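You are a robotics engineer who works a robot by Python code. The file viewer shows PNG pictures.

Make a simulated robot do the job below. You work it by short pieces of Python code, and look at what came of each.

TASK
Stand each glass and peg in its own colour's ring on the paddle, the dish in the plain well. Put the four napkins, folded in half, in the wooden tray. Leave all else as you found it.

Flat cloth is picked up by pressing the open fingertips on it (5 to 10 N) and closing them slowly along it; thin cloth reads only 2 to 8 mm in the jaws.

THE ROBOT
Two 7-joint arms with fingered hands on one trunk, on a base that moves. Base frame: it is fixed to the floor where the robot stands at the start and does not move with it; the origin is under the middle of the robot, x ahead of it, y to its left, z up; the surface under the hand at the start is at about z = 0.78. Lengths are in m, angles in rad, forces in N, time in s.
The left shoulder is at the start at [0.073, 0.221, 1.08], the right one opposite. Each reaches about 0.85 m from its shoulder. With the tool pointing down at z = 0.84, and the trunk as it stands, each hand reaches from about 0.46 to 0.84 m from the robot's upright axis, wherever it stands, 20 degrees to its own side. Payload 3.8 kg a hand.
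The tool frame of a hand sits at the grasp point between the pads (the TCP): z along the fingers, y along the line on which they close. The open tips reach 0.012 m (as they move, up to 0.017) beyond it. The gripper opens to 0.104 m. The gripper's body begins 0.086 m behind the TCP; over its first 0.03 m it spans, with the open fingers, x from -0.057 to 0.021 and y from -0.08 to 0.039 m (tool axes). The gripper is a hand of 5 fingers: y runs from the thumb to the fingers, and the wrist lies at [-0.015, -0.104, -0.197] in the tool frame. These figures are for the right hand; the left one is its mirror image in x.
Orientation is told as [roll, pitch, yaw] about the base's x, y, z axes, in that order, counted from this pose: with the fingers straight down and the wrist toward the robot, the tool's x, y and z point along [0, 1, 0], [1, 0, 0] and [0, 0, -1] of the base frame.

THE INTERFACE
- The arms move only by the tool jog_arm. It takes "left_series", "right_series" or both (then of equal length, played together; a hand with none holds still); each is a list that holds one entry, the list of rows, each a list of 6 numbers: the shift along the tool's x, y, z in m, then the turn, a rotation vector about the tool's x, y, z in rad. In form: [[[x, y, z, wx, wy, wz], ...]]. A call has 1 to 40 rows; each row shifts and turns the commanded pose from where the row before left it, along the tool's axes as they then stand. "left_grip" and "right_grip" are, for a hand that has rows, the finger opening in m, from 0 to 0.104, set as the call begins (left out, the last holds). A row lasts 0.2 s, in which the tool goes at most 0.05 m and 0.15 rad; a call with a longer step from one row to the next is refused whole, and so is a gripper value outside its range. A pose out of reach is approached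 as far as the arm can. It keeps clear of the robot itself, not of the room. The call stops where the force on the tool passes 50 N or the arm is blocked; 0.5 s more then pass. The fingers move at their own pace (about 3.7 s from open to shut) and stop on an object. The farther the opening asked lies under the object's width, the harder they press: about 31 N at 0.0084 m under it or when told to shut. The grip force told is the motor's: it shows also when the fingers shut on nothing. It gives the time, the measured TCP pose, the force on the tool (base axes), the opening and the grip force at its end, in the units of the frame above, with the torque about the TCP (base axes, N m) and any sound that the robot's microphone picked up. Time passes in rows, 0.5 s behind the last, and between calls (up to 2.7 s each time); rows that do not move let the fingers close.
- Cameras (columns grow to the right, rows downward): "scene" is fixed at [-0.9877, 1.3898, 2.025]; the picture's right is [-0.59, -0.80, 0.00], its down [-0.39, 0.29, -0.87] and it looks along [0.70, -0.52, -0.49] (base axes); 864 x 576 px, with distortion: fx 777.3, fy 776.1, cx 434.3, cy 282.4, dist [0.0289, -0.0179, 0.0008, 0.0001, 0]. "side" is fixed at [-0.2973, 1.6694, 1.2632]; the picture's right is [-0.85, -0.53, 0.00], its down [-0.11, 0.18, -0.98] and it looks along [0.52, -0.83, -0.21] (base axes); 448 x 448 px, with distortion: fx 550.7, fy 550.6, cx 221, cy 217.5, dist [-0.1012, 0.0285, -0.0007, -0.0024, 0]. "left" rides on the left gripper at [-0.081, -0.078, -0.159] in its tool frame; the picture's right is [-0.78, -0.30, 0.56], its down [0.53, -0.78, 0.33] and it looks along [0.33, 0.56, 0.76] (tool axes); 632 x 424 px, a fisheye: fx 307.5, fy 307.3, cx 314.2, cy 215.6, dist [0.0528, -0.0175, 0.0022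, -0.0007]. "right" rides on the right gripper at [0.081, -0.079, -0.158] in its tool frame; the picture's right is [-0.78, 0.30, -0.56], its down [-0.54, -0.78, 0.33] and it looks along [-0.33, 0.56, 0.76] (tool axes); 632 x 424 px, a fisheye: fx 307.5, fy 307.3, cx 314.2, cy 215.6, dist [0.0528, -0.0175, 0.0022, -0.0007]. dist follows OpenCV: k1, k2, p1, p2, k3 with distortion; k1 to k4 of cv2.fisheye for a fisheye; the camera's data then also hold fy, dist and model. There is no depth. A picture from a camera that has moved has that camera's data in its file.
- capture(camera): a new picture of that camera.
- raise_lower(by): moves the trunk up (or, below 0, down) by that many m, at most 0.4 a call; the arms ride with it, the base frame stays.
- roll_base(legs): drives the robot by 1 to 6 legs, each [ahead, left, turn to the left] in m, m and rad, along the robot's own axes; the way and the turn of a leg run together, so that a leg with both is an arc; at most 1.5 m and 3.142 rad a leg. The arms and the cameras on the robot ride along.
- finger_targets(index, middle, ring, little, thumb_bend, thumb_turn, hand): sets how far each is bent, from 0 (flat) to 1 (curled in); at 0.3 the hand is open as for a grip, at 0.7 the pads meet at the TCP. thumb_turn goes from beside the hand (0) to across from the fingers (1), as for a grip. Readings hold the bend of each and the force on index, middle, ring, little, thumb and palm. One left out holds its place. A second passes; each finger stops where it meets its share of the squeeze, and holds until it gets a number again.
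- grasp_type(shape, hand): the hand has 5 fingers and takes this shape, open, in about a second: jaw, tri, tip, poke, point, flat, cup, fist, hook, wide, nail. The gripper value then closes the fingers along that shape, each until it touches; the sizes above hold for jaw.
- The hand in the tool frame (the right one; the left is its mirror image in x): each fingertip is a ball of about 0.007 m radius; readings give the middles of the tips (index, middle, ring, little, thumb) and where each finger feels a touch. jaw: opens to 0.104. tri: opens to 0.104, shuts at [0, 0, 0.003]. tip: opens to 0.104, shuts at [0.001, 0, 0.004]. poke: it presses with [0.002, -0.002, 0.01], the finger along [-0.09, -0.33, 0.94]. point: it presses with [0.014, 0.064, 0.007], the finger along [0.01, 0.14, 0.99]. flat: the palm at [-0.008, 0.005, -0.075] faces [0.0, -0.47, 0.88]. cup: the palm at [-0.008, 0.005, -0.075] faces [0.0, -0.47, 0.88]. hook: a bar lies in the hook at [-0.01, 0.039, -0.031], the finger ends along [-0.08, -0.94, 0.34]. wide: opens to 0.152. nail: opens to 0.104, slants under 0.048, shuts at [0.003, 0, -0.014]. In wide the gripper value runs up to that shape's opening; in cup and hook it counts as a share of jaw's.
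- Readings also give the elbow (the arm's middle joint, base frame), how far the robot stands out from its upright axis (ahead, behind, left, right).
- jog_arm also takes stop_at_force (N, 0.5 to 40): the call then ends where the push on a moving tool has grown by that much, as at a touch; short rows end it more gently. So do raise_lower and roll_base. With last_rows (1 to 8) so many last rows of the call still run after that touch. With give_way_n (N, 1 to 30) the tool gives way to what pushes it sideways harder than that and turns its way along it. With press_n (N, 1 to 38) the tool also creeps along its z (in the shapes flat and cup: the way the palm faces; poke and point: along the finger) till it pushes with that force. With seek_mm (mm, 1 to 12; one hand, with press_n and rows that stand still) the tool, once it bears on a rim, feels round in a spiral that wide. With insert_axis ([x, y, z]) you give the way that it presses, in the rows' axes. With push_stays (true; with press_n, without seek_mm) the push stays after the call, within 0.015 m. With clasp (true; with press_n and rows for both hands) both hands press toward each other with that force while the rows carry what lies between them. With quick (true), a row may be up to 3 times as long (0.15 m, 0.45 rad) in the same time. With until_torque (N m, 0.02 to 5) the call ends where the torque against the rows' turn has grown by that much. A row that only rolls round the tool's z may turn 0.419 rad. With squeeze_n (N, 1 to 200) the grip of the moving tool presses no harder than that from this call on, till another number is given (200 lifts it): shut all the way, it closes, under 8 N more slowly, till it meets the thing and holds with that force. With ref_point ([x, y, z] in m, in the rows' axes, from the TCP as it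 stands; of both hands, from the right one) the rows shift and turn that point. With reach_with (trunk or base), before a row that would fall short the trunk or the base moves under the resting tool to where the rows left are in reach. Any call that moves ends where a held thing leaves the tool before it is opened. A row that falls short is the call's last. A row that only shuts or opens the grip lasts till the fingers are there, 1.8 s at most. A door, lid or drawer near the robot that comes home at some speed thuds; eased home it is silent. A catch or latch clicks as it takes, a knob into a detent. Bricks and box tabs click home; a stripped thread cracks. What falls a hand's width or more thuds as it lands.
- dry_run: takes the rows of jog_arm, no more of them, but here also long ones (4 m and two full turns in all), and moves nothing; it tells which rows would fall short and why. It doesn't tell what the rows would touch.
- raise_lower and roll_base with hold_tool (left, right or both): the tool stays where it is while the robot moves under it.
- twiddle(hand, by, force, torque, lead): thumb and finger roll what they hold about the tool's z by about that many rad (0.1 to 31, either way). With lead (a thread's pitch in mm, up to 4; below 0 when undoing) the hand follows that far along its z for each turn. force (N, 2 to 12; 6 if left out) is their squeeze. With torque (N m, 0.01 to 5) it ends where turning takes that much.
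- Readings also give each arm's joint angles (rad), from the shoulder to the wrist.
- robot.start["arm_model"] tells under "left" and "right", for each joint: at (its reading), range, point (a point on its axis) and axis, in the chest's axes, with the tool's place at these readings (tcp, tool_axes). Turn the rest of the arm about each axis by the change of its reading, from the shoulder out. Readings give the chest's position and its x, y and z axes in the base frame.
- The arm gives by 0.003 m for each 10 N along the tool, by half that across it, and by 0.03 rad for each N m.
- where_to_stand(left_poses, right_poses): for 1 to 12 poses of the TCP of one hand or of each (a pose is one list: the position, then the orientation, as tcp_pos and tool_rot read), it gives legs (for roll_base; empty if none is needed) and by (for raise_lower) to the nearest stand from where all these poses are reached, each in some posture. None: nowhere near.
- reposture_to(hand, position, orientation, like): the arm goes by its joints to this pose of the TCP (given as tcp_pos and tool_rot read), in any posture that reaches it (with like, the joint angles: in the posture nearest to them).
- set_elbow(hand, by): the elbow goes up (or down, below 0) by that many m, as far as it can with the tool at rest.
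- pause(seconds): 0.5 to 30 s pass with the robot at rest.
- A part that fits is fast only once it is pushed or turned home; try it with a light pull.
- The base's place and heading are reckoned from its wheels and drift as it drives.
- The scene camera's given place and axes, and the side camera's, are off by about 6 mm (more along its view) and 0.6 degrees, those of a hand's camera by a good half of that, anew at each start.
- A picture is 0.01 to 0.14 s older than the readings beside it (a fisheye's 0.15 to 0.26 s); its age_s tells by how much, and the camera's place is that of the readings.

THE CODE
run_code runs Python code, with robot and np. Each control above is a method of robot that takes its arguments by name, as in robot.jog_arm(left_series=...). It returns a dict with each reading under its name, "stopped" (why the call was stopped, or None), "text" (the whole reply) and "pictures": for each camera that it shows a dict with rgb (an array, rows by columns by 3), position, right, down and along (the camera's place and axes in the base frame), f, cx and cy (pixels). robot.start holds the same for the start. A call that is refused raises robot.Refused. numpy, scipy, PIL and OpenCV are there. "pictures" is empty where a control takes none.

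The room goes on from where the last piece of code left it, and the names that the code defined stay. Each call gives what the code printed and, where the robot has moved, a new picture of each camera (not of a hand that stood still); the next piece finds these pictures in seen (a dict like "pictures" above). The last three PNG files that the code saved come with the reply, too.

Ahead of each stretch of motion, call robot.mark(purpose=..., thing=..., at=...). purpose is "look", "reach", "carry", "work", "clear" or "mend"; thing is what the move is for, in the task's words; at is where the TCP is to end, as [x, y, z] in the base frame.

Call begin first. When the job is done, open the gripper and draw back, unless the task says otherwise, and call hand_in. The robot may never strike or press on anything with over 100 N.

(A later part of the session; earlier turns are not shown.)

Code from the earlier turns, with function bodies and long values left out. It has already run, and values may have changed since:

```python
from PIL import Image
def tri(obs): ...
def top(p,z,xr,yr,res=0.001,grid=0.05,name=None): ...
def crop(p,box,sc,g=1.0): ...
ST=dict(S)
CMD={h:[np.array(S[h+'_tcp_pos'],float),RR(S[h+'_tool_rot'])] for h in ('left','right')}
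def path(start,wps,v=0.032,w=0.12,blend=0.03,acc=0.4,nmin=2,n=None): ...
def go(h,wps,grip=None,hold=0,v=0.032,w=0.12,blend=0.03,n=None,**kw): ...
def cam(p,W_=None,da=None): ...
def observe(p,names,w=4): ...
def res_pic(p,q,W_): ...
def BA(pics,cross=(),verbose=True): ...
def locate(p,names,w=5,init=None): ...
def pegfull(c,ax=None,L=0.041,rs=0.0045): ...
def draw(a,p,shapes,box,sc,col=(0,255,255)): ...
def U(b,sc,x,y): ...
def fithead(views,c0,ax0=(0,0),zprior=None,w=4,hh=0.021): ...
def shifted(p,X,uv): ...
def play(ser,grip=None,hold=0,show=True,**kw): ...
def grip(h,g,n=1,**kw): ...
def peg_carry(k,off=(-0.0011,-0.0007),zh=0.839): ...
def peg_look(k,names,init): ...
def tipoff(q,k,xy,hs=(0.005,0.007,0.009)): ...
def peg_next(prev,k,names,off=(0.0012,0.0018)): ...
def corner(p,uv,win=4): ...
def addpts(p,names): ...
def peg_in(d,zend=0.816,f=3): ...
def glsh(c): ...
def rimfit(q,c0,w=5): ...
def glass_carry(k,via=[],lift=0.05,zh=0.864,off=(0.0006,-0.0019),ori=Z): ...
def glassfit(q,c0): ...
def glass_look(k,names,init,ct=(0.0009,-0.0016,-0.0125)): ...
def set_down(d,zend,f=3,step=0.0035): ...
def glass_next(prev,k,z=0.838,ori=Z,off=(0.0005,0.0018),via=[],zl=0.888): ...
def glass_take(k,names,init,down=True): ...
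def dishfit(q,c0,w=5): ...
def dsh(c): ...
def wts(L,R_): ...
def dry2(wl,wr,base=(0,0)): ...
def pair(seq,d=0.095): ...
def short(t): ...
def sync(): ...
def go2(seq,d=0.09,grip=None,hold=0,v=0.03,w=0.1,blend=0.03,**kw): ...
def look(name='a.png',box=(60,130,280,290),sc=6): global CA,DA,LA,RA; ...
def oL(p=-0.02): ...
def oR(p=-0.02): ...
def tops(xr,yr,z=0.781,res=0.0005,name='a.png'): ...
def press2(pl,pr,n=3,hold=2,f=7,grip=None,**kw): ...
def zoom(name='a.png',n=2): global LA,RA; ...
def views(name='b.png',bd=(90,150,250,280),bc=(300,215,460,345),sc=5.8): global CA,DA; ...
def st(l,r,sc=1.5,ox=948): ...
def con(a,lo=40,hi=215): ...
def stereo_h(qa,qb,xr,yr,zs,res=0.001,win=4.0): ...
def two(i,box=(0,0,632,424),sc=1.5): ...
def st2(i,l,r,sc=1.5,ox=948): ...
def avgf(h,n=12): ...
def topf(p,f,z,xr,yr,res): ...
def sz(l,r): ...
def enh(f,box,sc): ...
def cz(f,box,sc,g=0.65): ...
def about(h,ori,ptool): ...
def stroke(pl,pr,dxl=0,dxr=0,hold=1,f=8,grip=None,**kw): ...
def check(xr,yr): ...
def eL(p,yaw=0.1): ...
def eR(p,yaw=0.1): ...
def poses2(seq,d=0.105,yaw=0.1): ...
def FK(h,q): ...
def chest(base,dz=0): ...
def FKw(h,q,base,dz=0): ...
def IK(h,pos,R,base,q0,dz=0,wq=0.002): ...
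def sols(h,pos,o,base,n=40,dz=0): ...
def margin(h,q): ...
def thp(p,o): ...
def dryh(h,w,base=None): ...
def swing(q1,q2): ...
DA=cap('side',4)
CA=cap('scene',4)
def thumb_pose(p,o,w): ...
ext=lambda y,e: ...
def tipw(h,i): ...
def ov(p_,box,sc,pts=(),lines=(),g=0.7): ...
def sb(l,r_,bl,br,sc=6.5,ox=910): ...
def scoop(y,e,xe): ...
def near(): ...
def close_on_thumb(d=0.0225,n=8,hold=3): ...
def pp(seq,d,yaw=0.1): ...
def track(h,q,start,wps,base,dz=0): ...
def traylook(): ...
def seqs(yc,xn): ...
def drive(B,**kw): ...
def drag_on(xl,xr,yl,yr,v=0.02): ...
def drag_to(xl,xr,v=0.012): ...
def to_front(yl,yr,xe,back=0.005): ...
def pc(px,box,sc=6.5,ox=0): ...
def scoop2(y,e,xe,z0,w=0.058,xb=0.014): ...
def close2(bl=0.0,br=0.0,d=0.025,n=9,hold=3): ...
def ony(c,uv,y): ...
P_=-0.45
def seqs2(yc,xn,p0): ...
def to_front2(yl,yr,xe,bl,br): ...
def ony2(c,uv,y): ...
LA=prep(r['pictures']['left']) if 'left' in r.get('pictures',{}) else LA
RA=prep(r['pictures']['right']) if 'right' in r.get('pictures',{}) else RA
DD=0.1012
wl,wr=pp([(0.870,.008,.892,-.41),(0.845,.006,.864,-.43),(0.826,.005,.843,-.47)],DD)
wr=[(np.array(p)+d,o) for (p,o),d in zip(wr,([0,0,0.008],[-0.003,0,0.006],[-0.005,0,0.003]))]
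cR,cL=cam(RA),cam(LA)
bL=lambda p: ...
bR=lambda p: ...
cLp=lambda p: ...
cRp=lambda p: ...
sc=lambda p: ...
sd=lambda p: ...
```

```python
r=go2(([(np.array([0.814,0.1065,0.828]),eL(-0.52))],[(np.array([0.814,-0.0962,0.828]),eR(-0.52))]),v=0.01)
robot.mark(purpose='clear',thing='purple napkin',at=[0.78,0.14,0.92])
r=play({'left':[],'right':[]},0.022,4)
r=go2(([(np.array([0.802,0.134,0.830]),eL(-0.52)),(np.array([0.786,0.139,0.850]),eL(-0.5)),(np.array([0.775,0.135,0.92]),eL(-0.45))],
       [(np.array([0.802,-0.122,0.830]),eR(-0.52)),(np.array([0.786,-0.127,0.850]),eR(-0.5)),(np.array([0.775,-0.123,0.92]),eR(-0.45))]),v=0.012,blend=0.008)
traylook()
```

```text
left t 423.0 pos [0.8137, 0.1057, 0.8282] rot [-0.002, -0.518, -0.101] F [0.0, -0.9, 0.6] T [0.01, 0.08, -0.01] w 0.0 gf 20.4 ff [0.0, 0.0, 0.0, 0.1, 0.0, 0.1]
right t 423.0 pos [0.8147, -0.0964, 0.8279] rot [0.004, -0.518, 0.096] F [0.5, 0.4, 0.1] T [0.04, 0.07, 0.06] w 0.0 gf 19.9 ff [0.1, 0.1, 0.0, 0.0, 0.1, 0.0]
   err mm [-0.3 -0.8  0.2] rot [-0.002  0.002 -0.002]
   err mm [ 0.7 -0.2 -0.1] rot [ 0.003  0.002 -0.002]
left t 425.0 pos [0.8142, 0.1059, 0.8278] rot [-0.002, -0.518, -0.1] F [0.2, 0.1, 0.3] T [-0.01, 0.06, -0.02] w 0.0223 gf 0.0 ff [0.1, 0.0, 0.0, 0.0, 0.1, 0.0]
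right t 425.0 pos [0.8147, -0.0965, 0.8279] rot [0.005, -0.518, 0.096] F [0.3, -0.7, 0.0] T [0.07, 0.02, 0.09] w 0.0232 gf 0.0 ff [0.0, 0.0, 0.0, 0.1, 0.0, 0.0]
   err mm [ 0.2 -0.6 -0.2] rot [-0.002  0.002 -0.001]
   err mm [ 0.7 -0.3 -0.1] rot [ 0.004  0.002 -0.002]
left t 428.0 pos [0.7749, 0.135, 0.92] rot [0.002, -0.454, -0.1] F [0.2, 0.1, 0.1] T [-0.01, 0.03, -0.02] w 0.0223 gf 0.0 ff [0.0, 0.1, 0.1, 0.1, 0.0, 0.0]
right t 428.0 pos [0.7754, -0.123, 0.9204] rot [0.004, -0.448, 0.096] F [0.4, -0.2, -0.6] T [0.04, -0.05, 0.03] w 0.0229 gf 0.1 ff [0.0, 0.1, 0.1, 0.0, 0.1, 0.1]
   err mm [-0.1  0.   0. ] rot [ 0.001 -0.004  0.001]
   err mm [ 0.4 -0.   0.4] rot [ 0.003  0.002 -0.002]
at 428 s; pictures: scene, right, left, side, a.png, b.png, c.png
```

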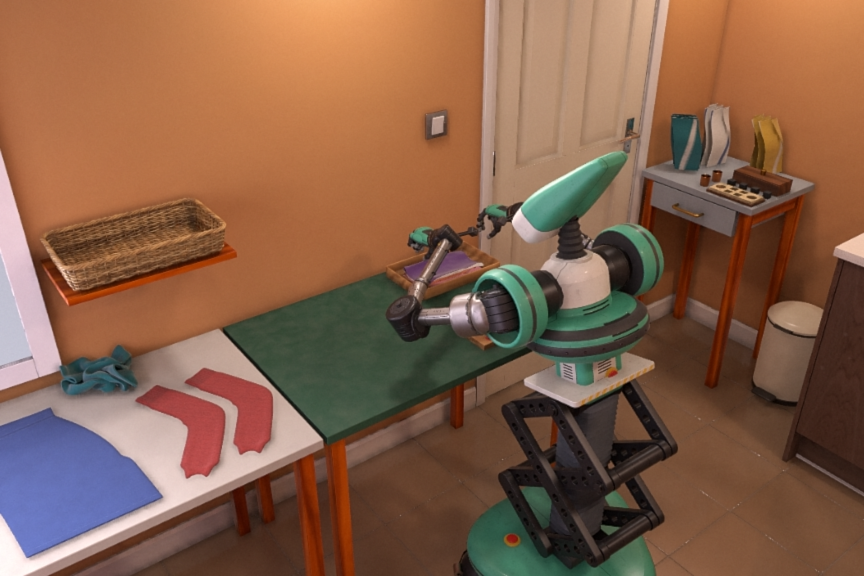

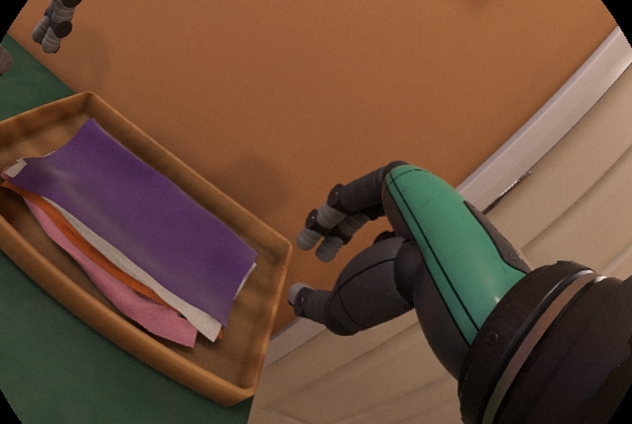

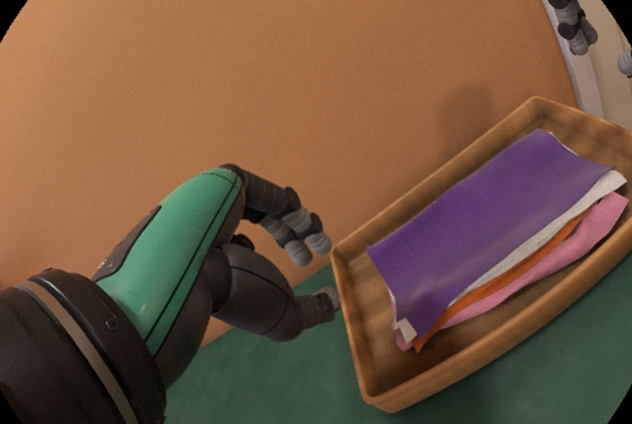

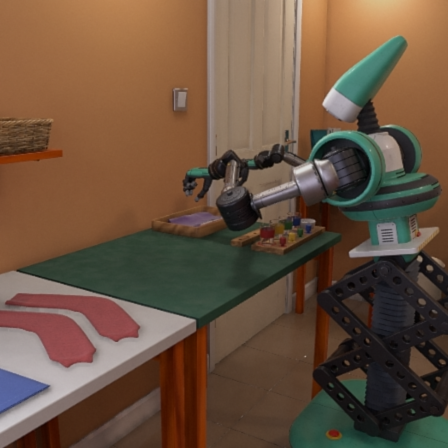

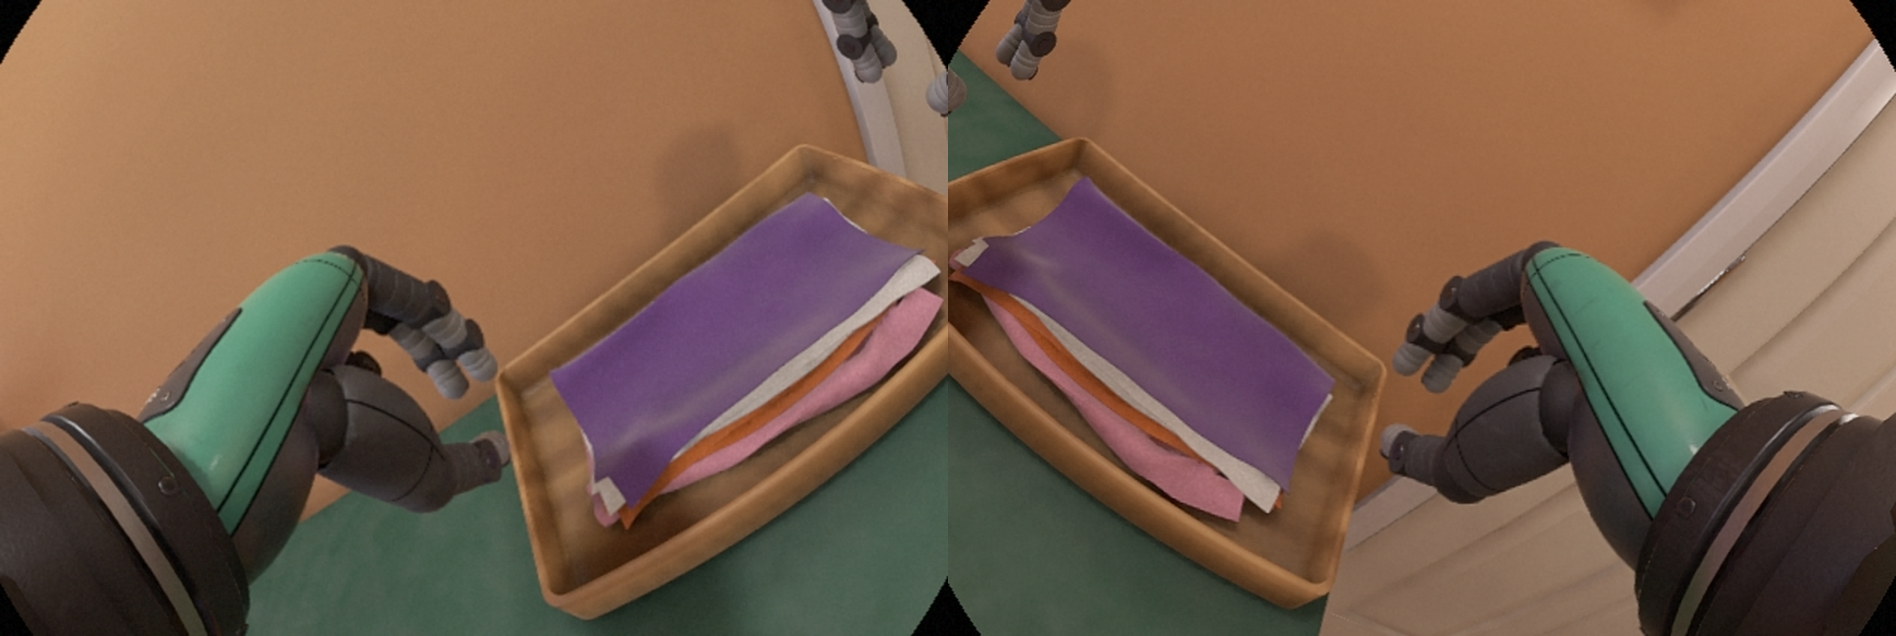

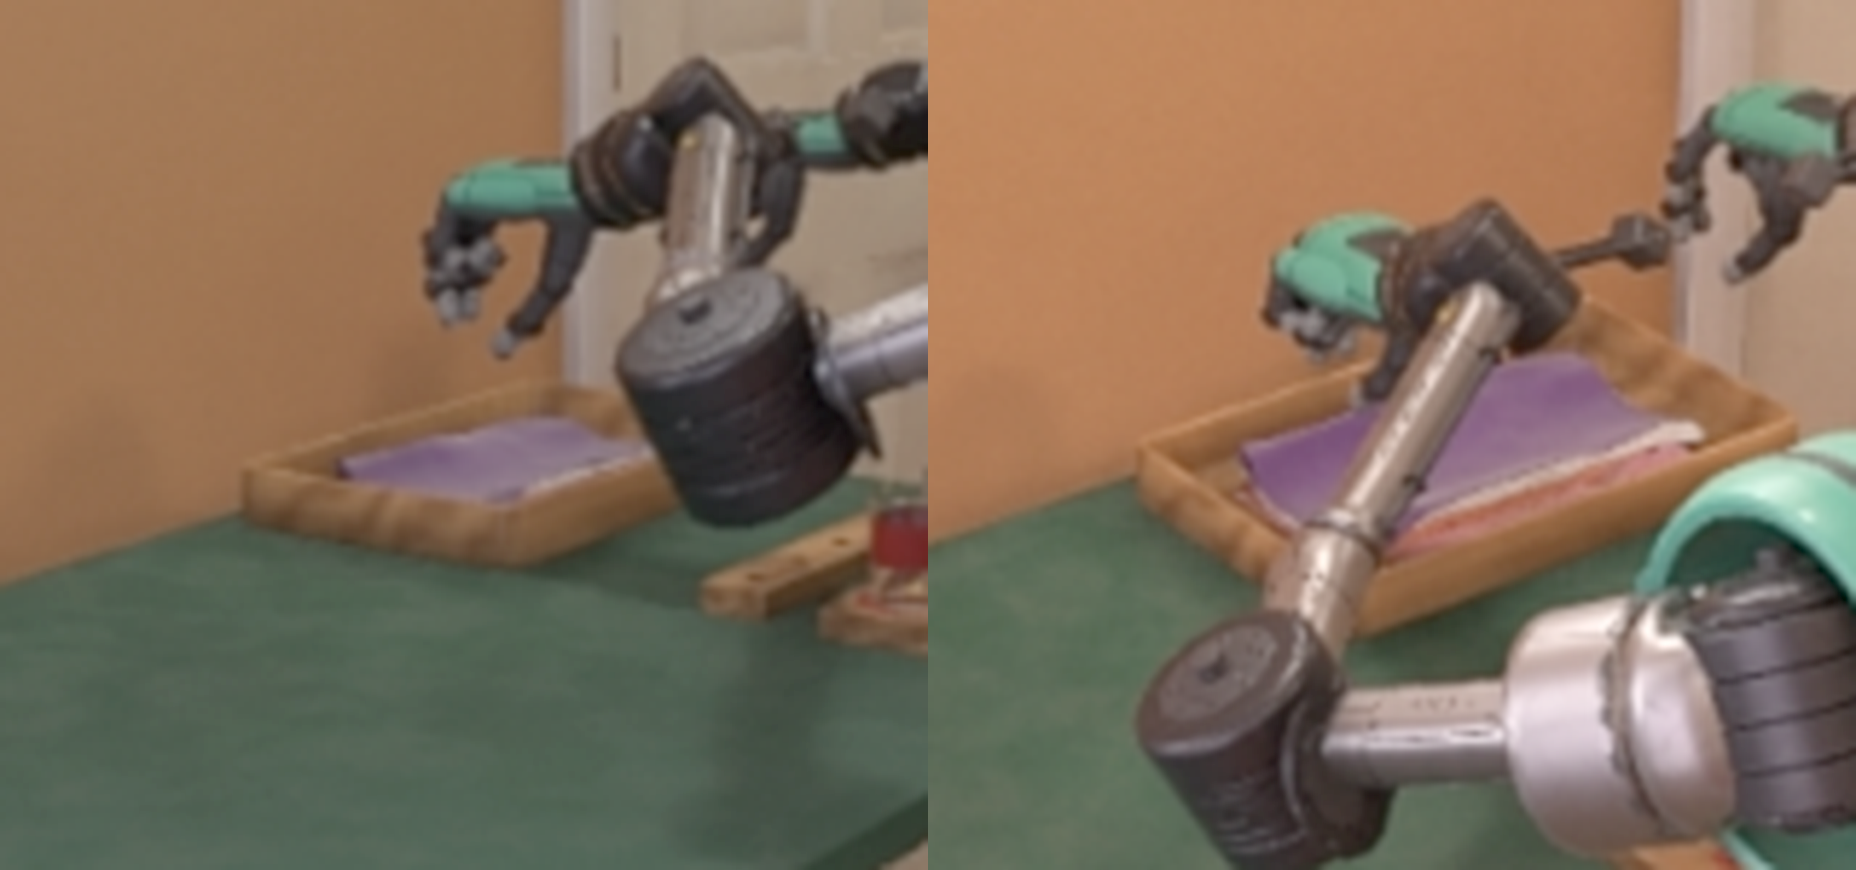

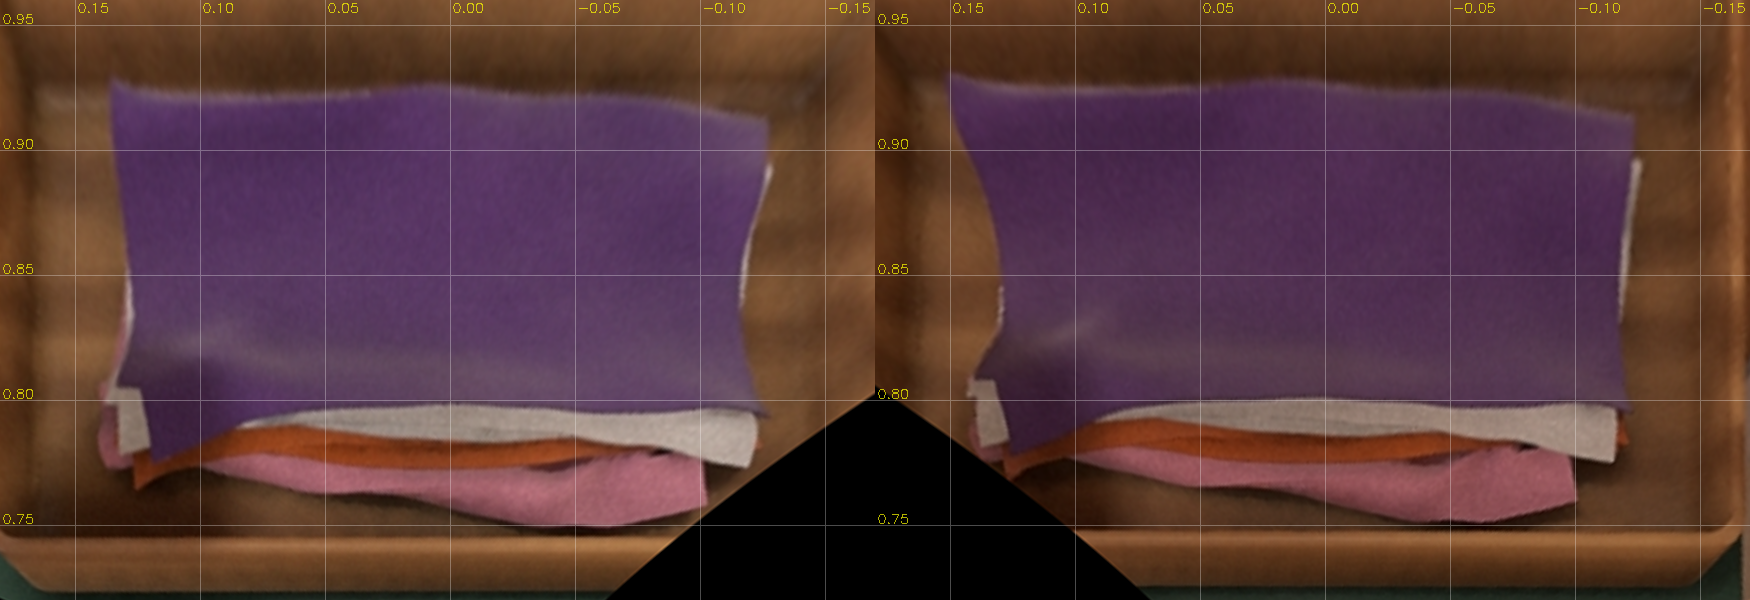

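```python
robot.mark(purpose='mend',thing='purple napkin',at=[0.882,0.111,0.816])
a=path(CMD['left'],[(np.array([0.845,0.11,0.862]),eL(P_)),(thumb_pose([0.846,0.109,0.8045],eL(P_),0.0225),eL(P_))],0.018,0.1,0.02)
b=path([a[-1][0],a[-1][1]],[(thumb_pose([0.864,0.112,0.8055],eL(P_),0.0225),eL(P_))],0.005,0.1,0)
r=play({'left':a+[a[-1]]+b})
print(tipw('left',4))
L0,R0=LA,RA
look()
Image.fromarray(np.vstack([np.hstack([top(cam(a_),0.80,(0.74,0.94),(-0.15,0.17),0.0004),top(cam(b_),0.80,(0.74,0.94),(-0.15,0.17),0.0004)]) for a_,b_ in ((L0,R0),(LA,RA))])).save('c.png')
```

```text
left t 431.7 pos [0.8789, 0.1095, 0.8154] rot [0.002, -0.452, -0.101] F [-0.1, -0.3, 0.6] T [0.04, 0.07, 0.04] w 0.0223 gf 0.0 ff [0.0, 0.0, 0.0, 0.0, 0.0, 0.0]
   err mm [-0.2 -1.  -0.7] rot [ 0.002 -0.002 -0.   ]
[0.8633 0.1109 0.8051]
at 432 s; pictures: scene, left, side, a.png, c.png
```

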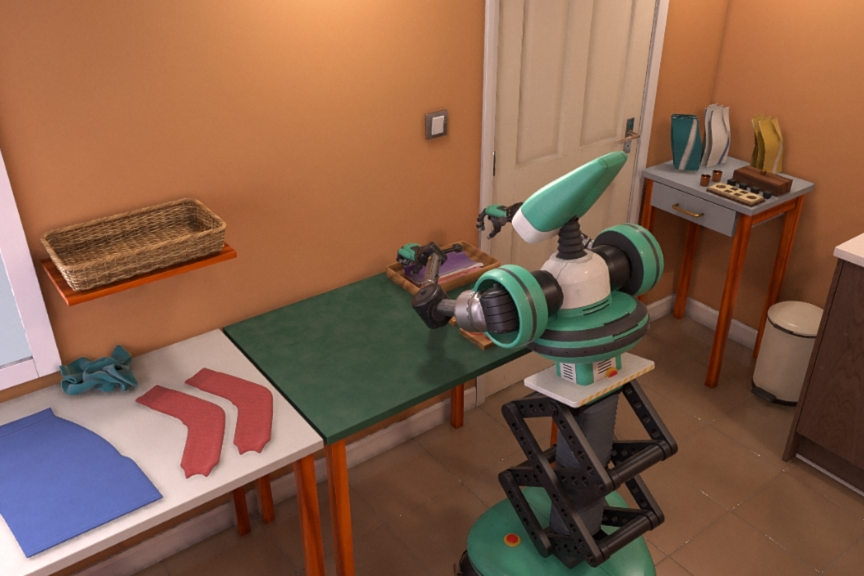

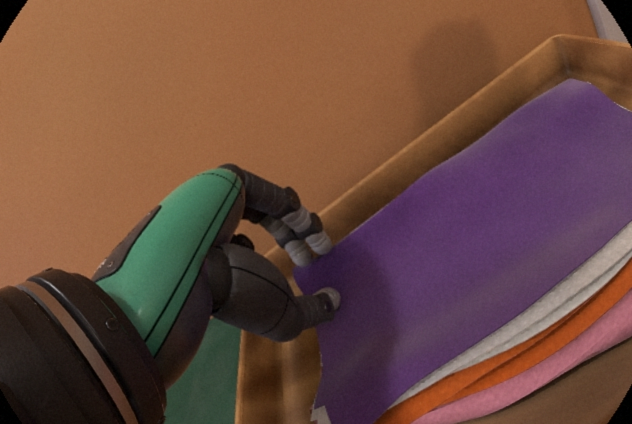

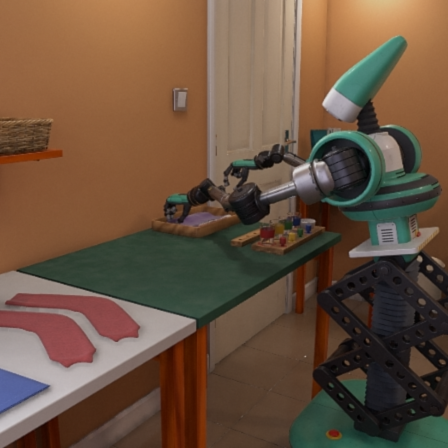

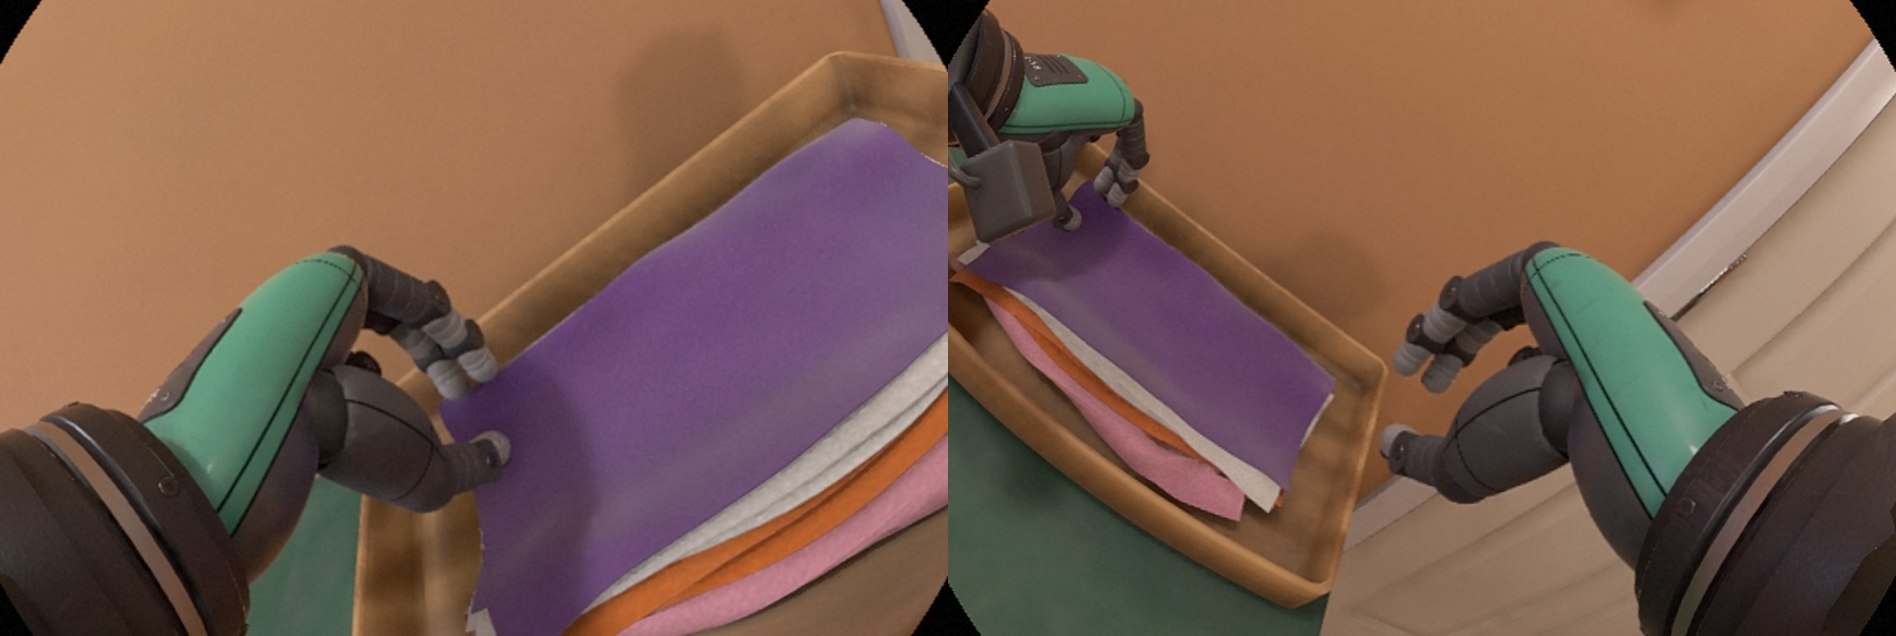

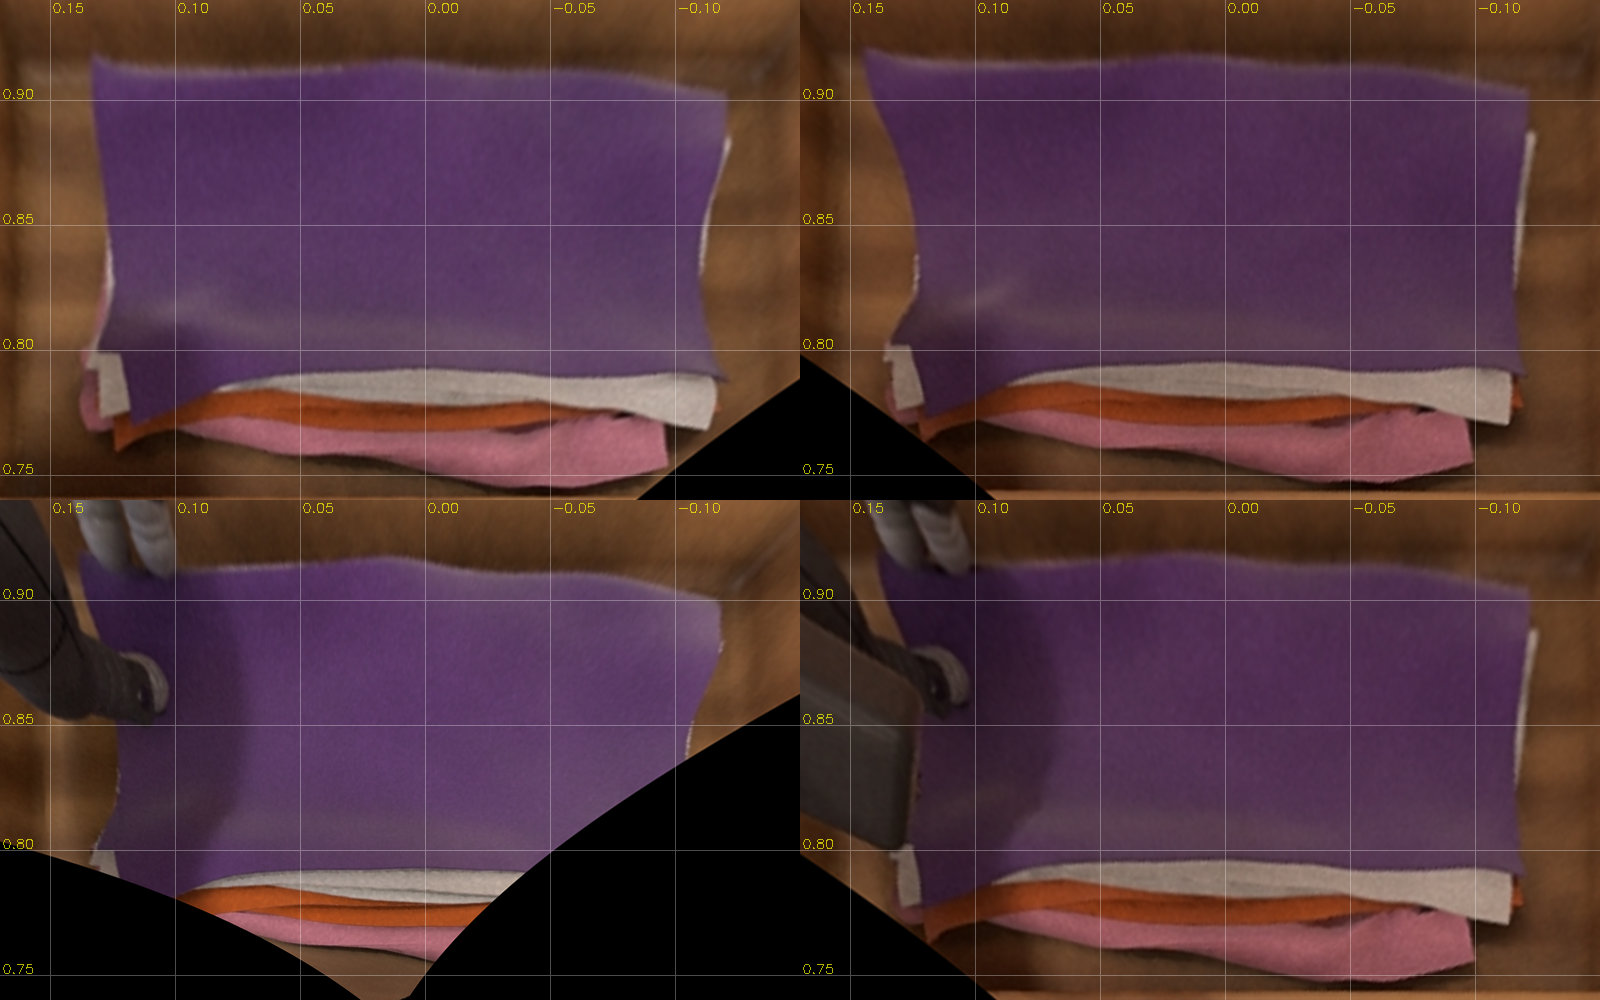

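```python
c=CMD['left'][0]
r=go('left',[(c+[0.001,0,-0.002],eL(P_)),(c+[0.013,0.003,-0.001],eL(P_))],v=0.004,blend=0)
print(tipw('left',4))
look()
Image.fromarray(np.vstack([np.hstack([top(cam(a_),0.80,(0.74,0.94),(-0.15,0.17),0.0004),top(cam(b_),0.80,(0.74,0.94),(-0.15,0.17),0.0004)]) for a_,b_ in ((L0,R0),(LA,RA))])).save('c.png')
```

```text
left t 433.5 pos [0.8921, 0.1135, 0.815] rot [0.004, -0.452, -0.101] F [0.3, -0.3, 0.0] T [0.02, 0.02, 0.04] w 0.0223 gf 0.1 ff [0.0, 0.1, 0.0, 0.0, 0.0, 0.0]
   err mm [ 0.   0.  -0.1] rot [ 0.003 -0.002  0.001]
[0.8765 0.1149 0.8047]
at 433 s; pictures: scene, left, side, a.png, c.png
```

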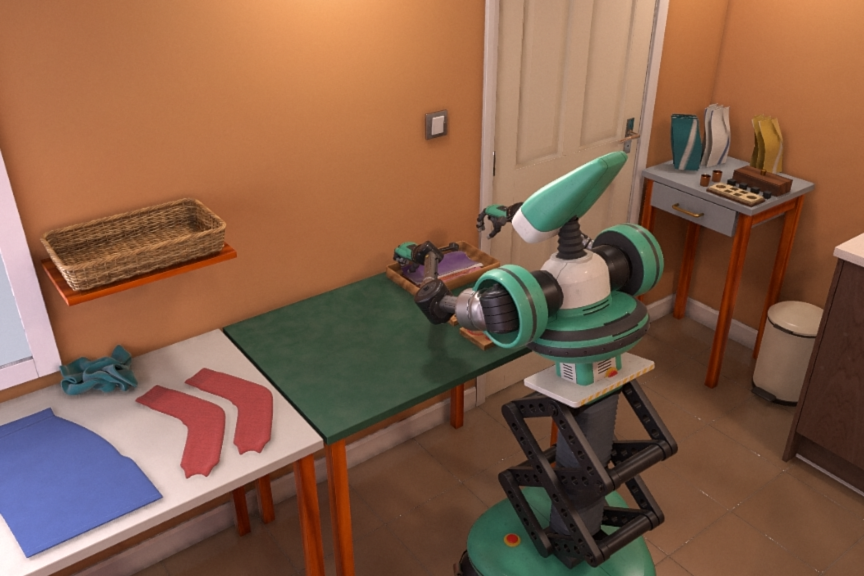

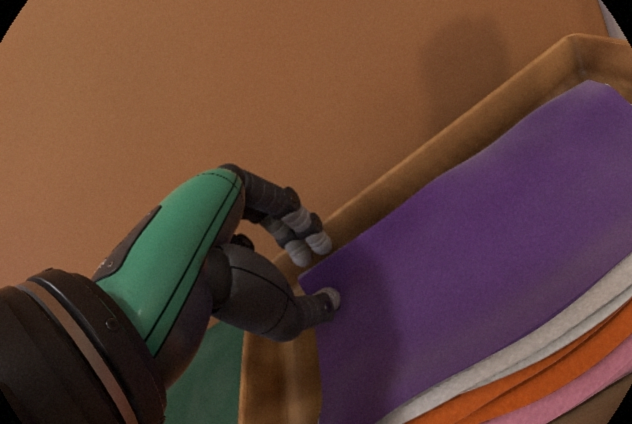

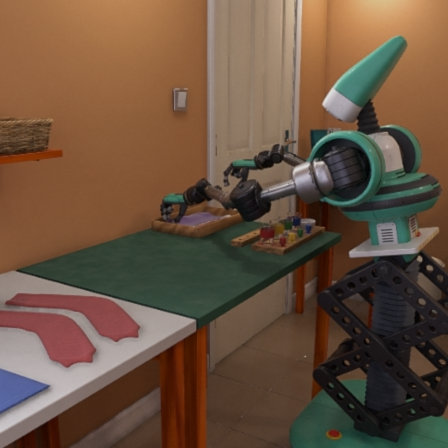

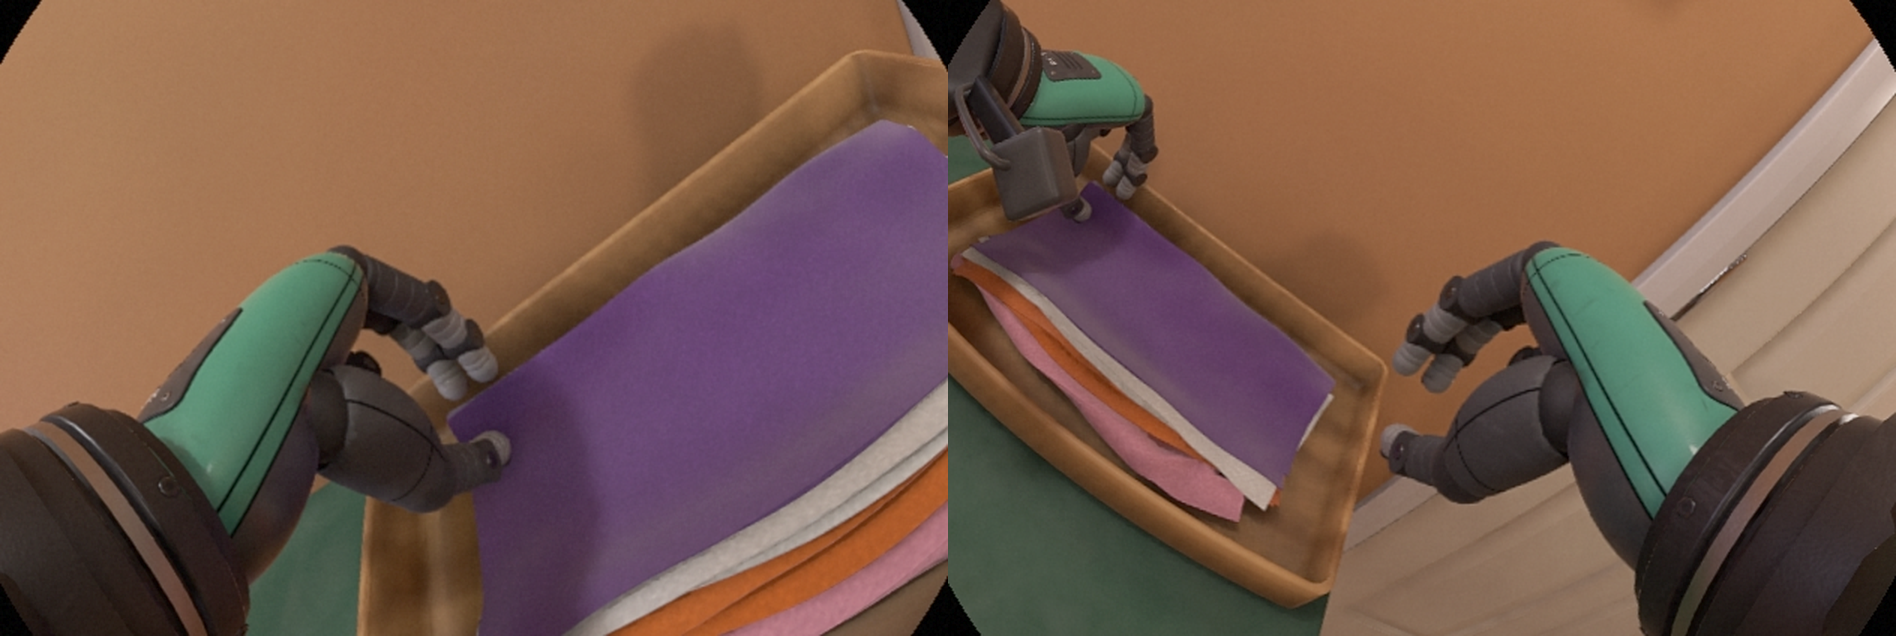

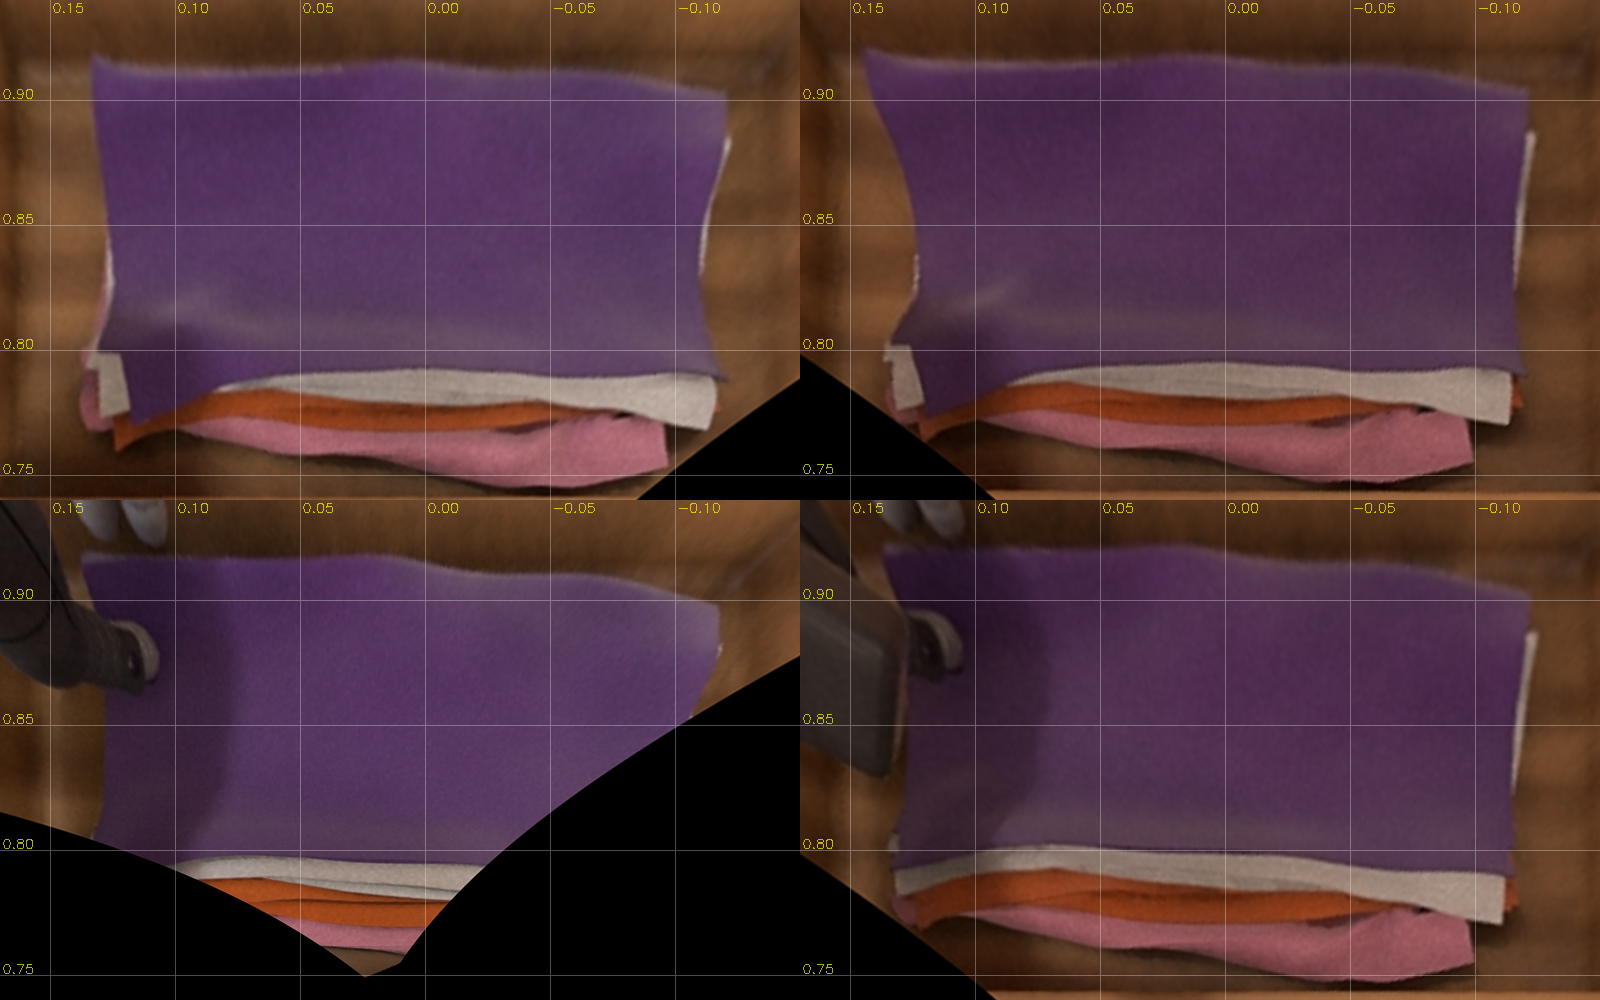

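```python
robot.mark(purpose='clear',thing='purple napkin',at=[0.775,0.135,0.92])
c=CMD['left'][0]
r=go('left',[(c+[0,0,0.035],eL(P_)),(np.array([0.775,0.135,0.92]),eL(P_))],v=0.022,blend=0.012)
traylook();tops((0.72,0.96),(-0.17,0.18),0.80,0.0004,'c.png')
```

```text
left t 436.1 pos [0.7751, 0.1346, 0.9201] rot [0.002, -0.454, -0.1] F [0.4, 0.0, 0.2] T [0.01, 0.07, -0.01] w 0.0223 gf 0.1 ff [0.0, 0.0, 0.1, 0.0, 0.0, 0.0]
   err mm [ 0.1 -0.4  0.1] rot [ 0.001 -0.004  0.001]
at 436 s; pictures: scene, left, side, a.png, b.png, c.png
```

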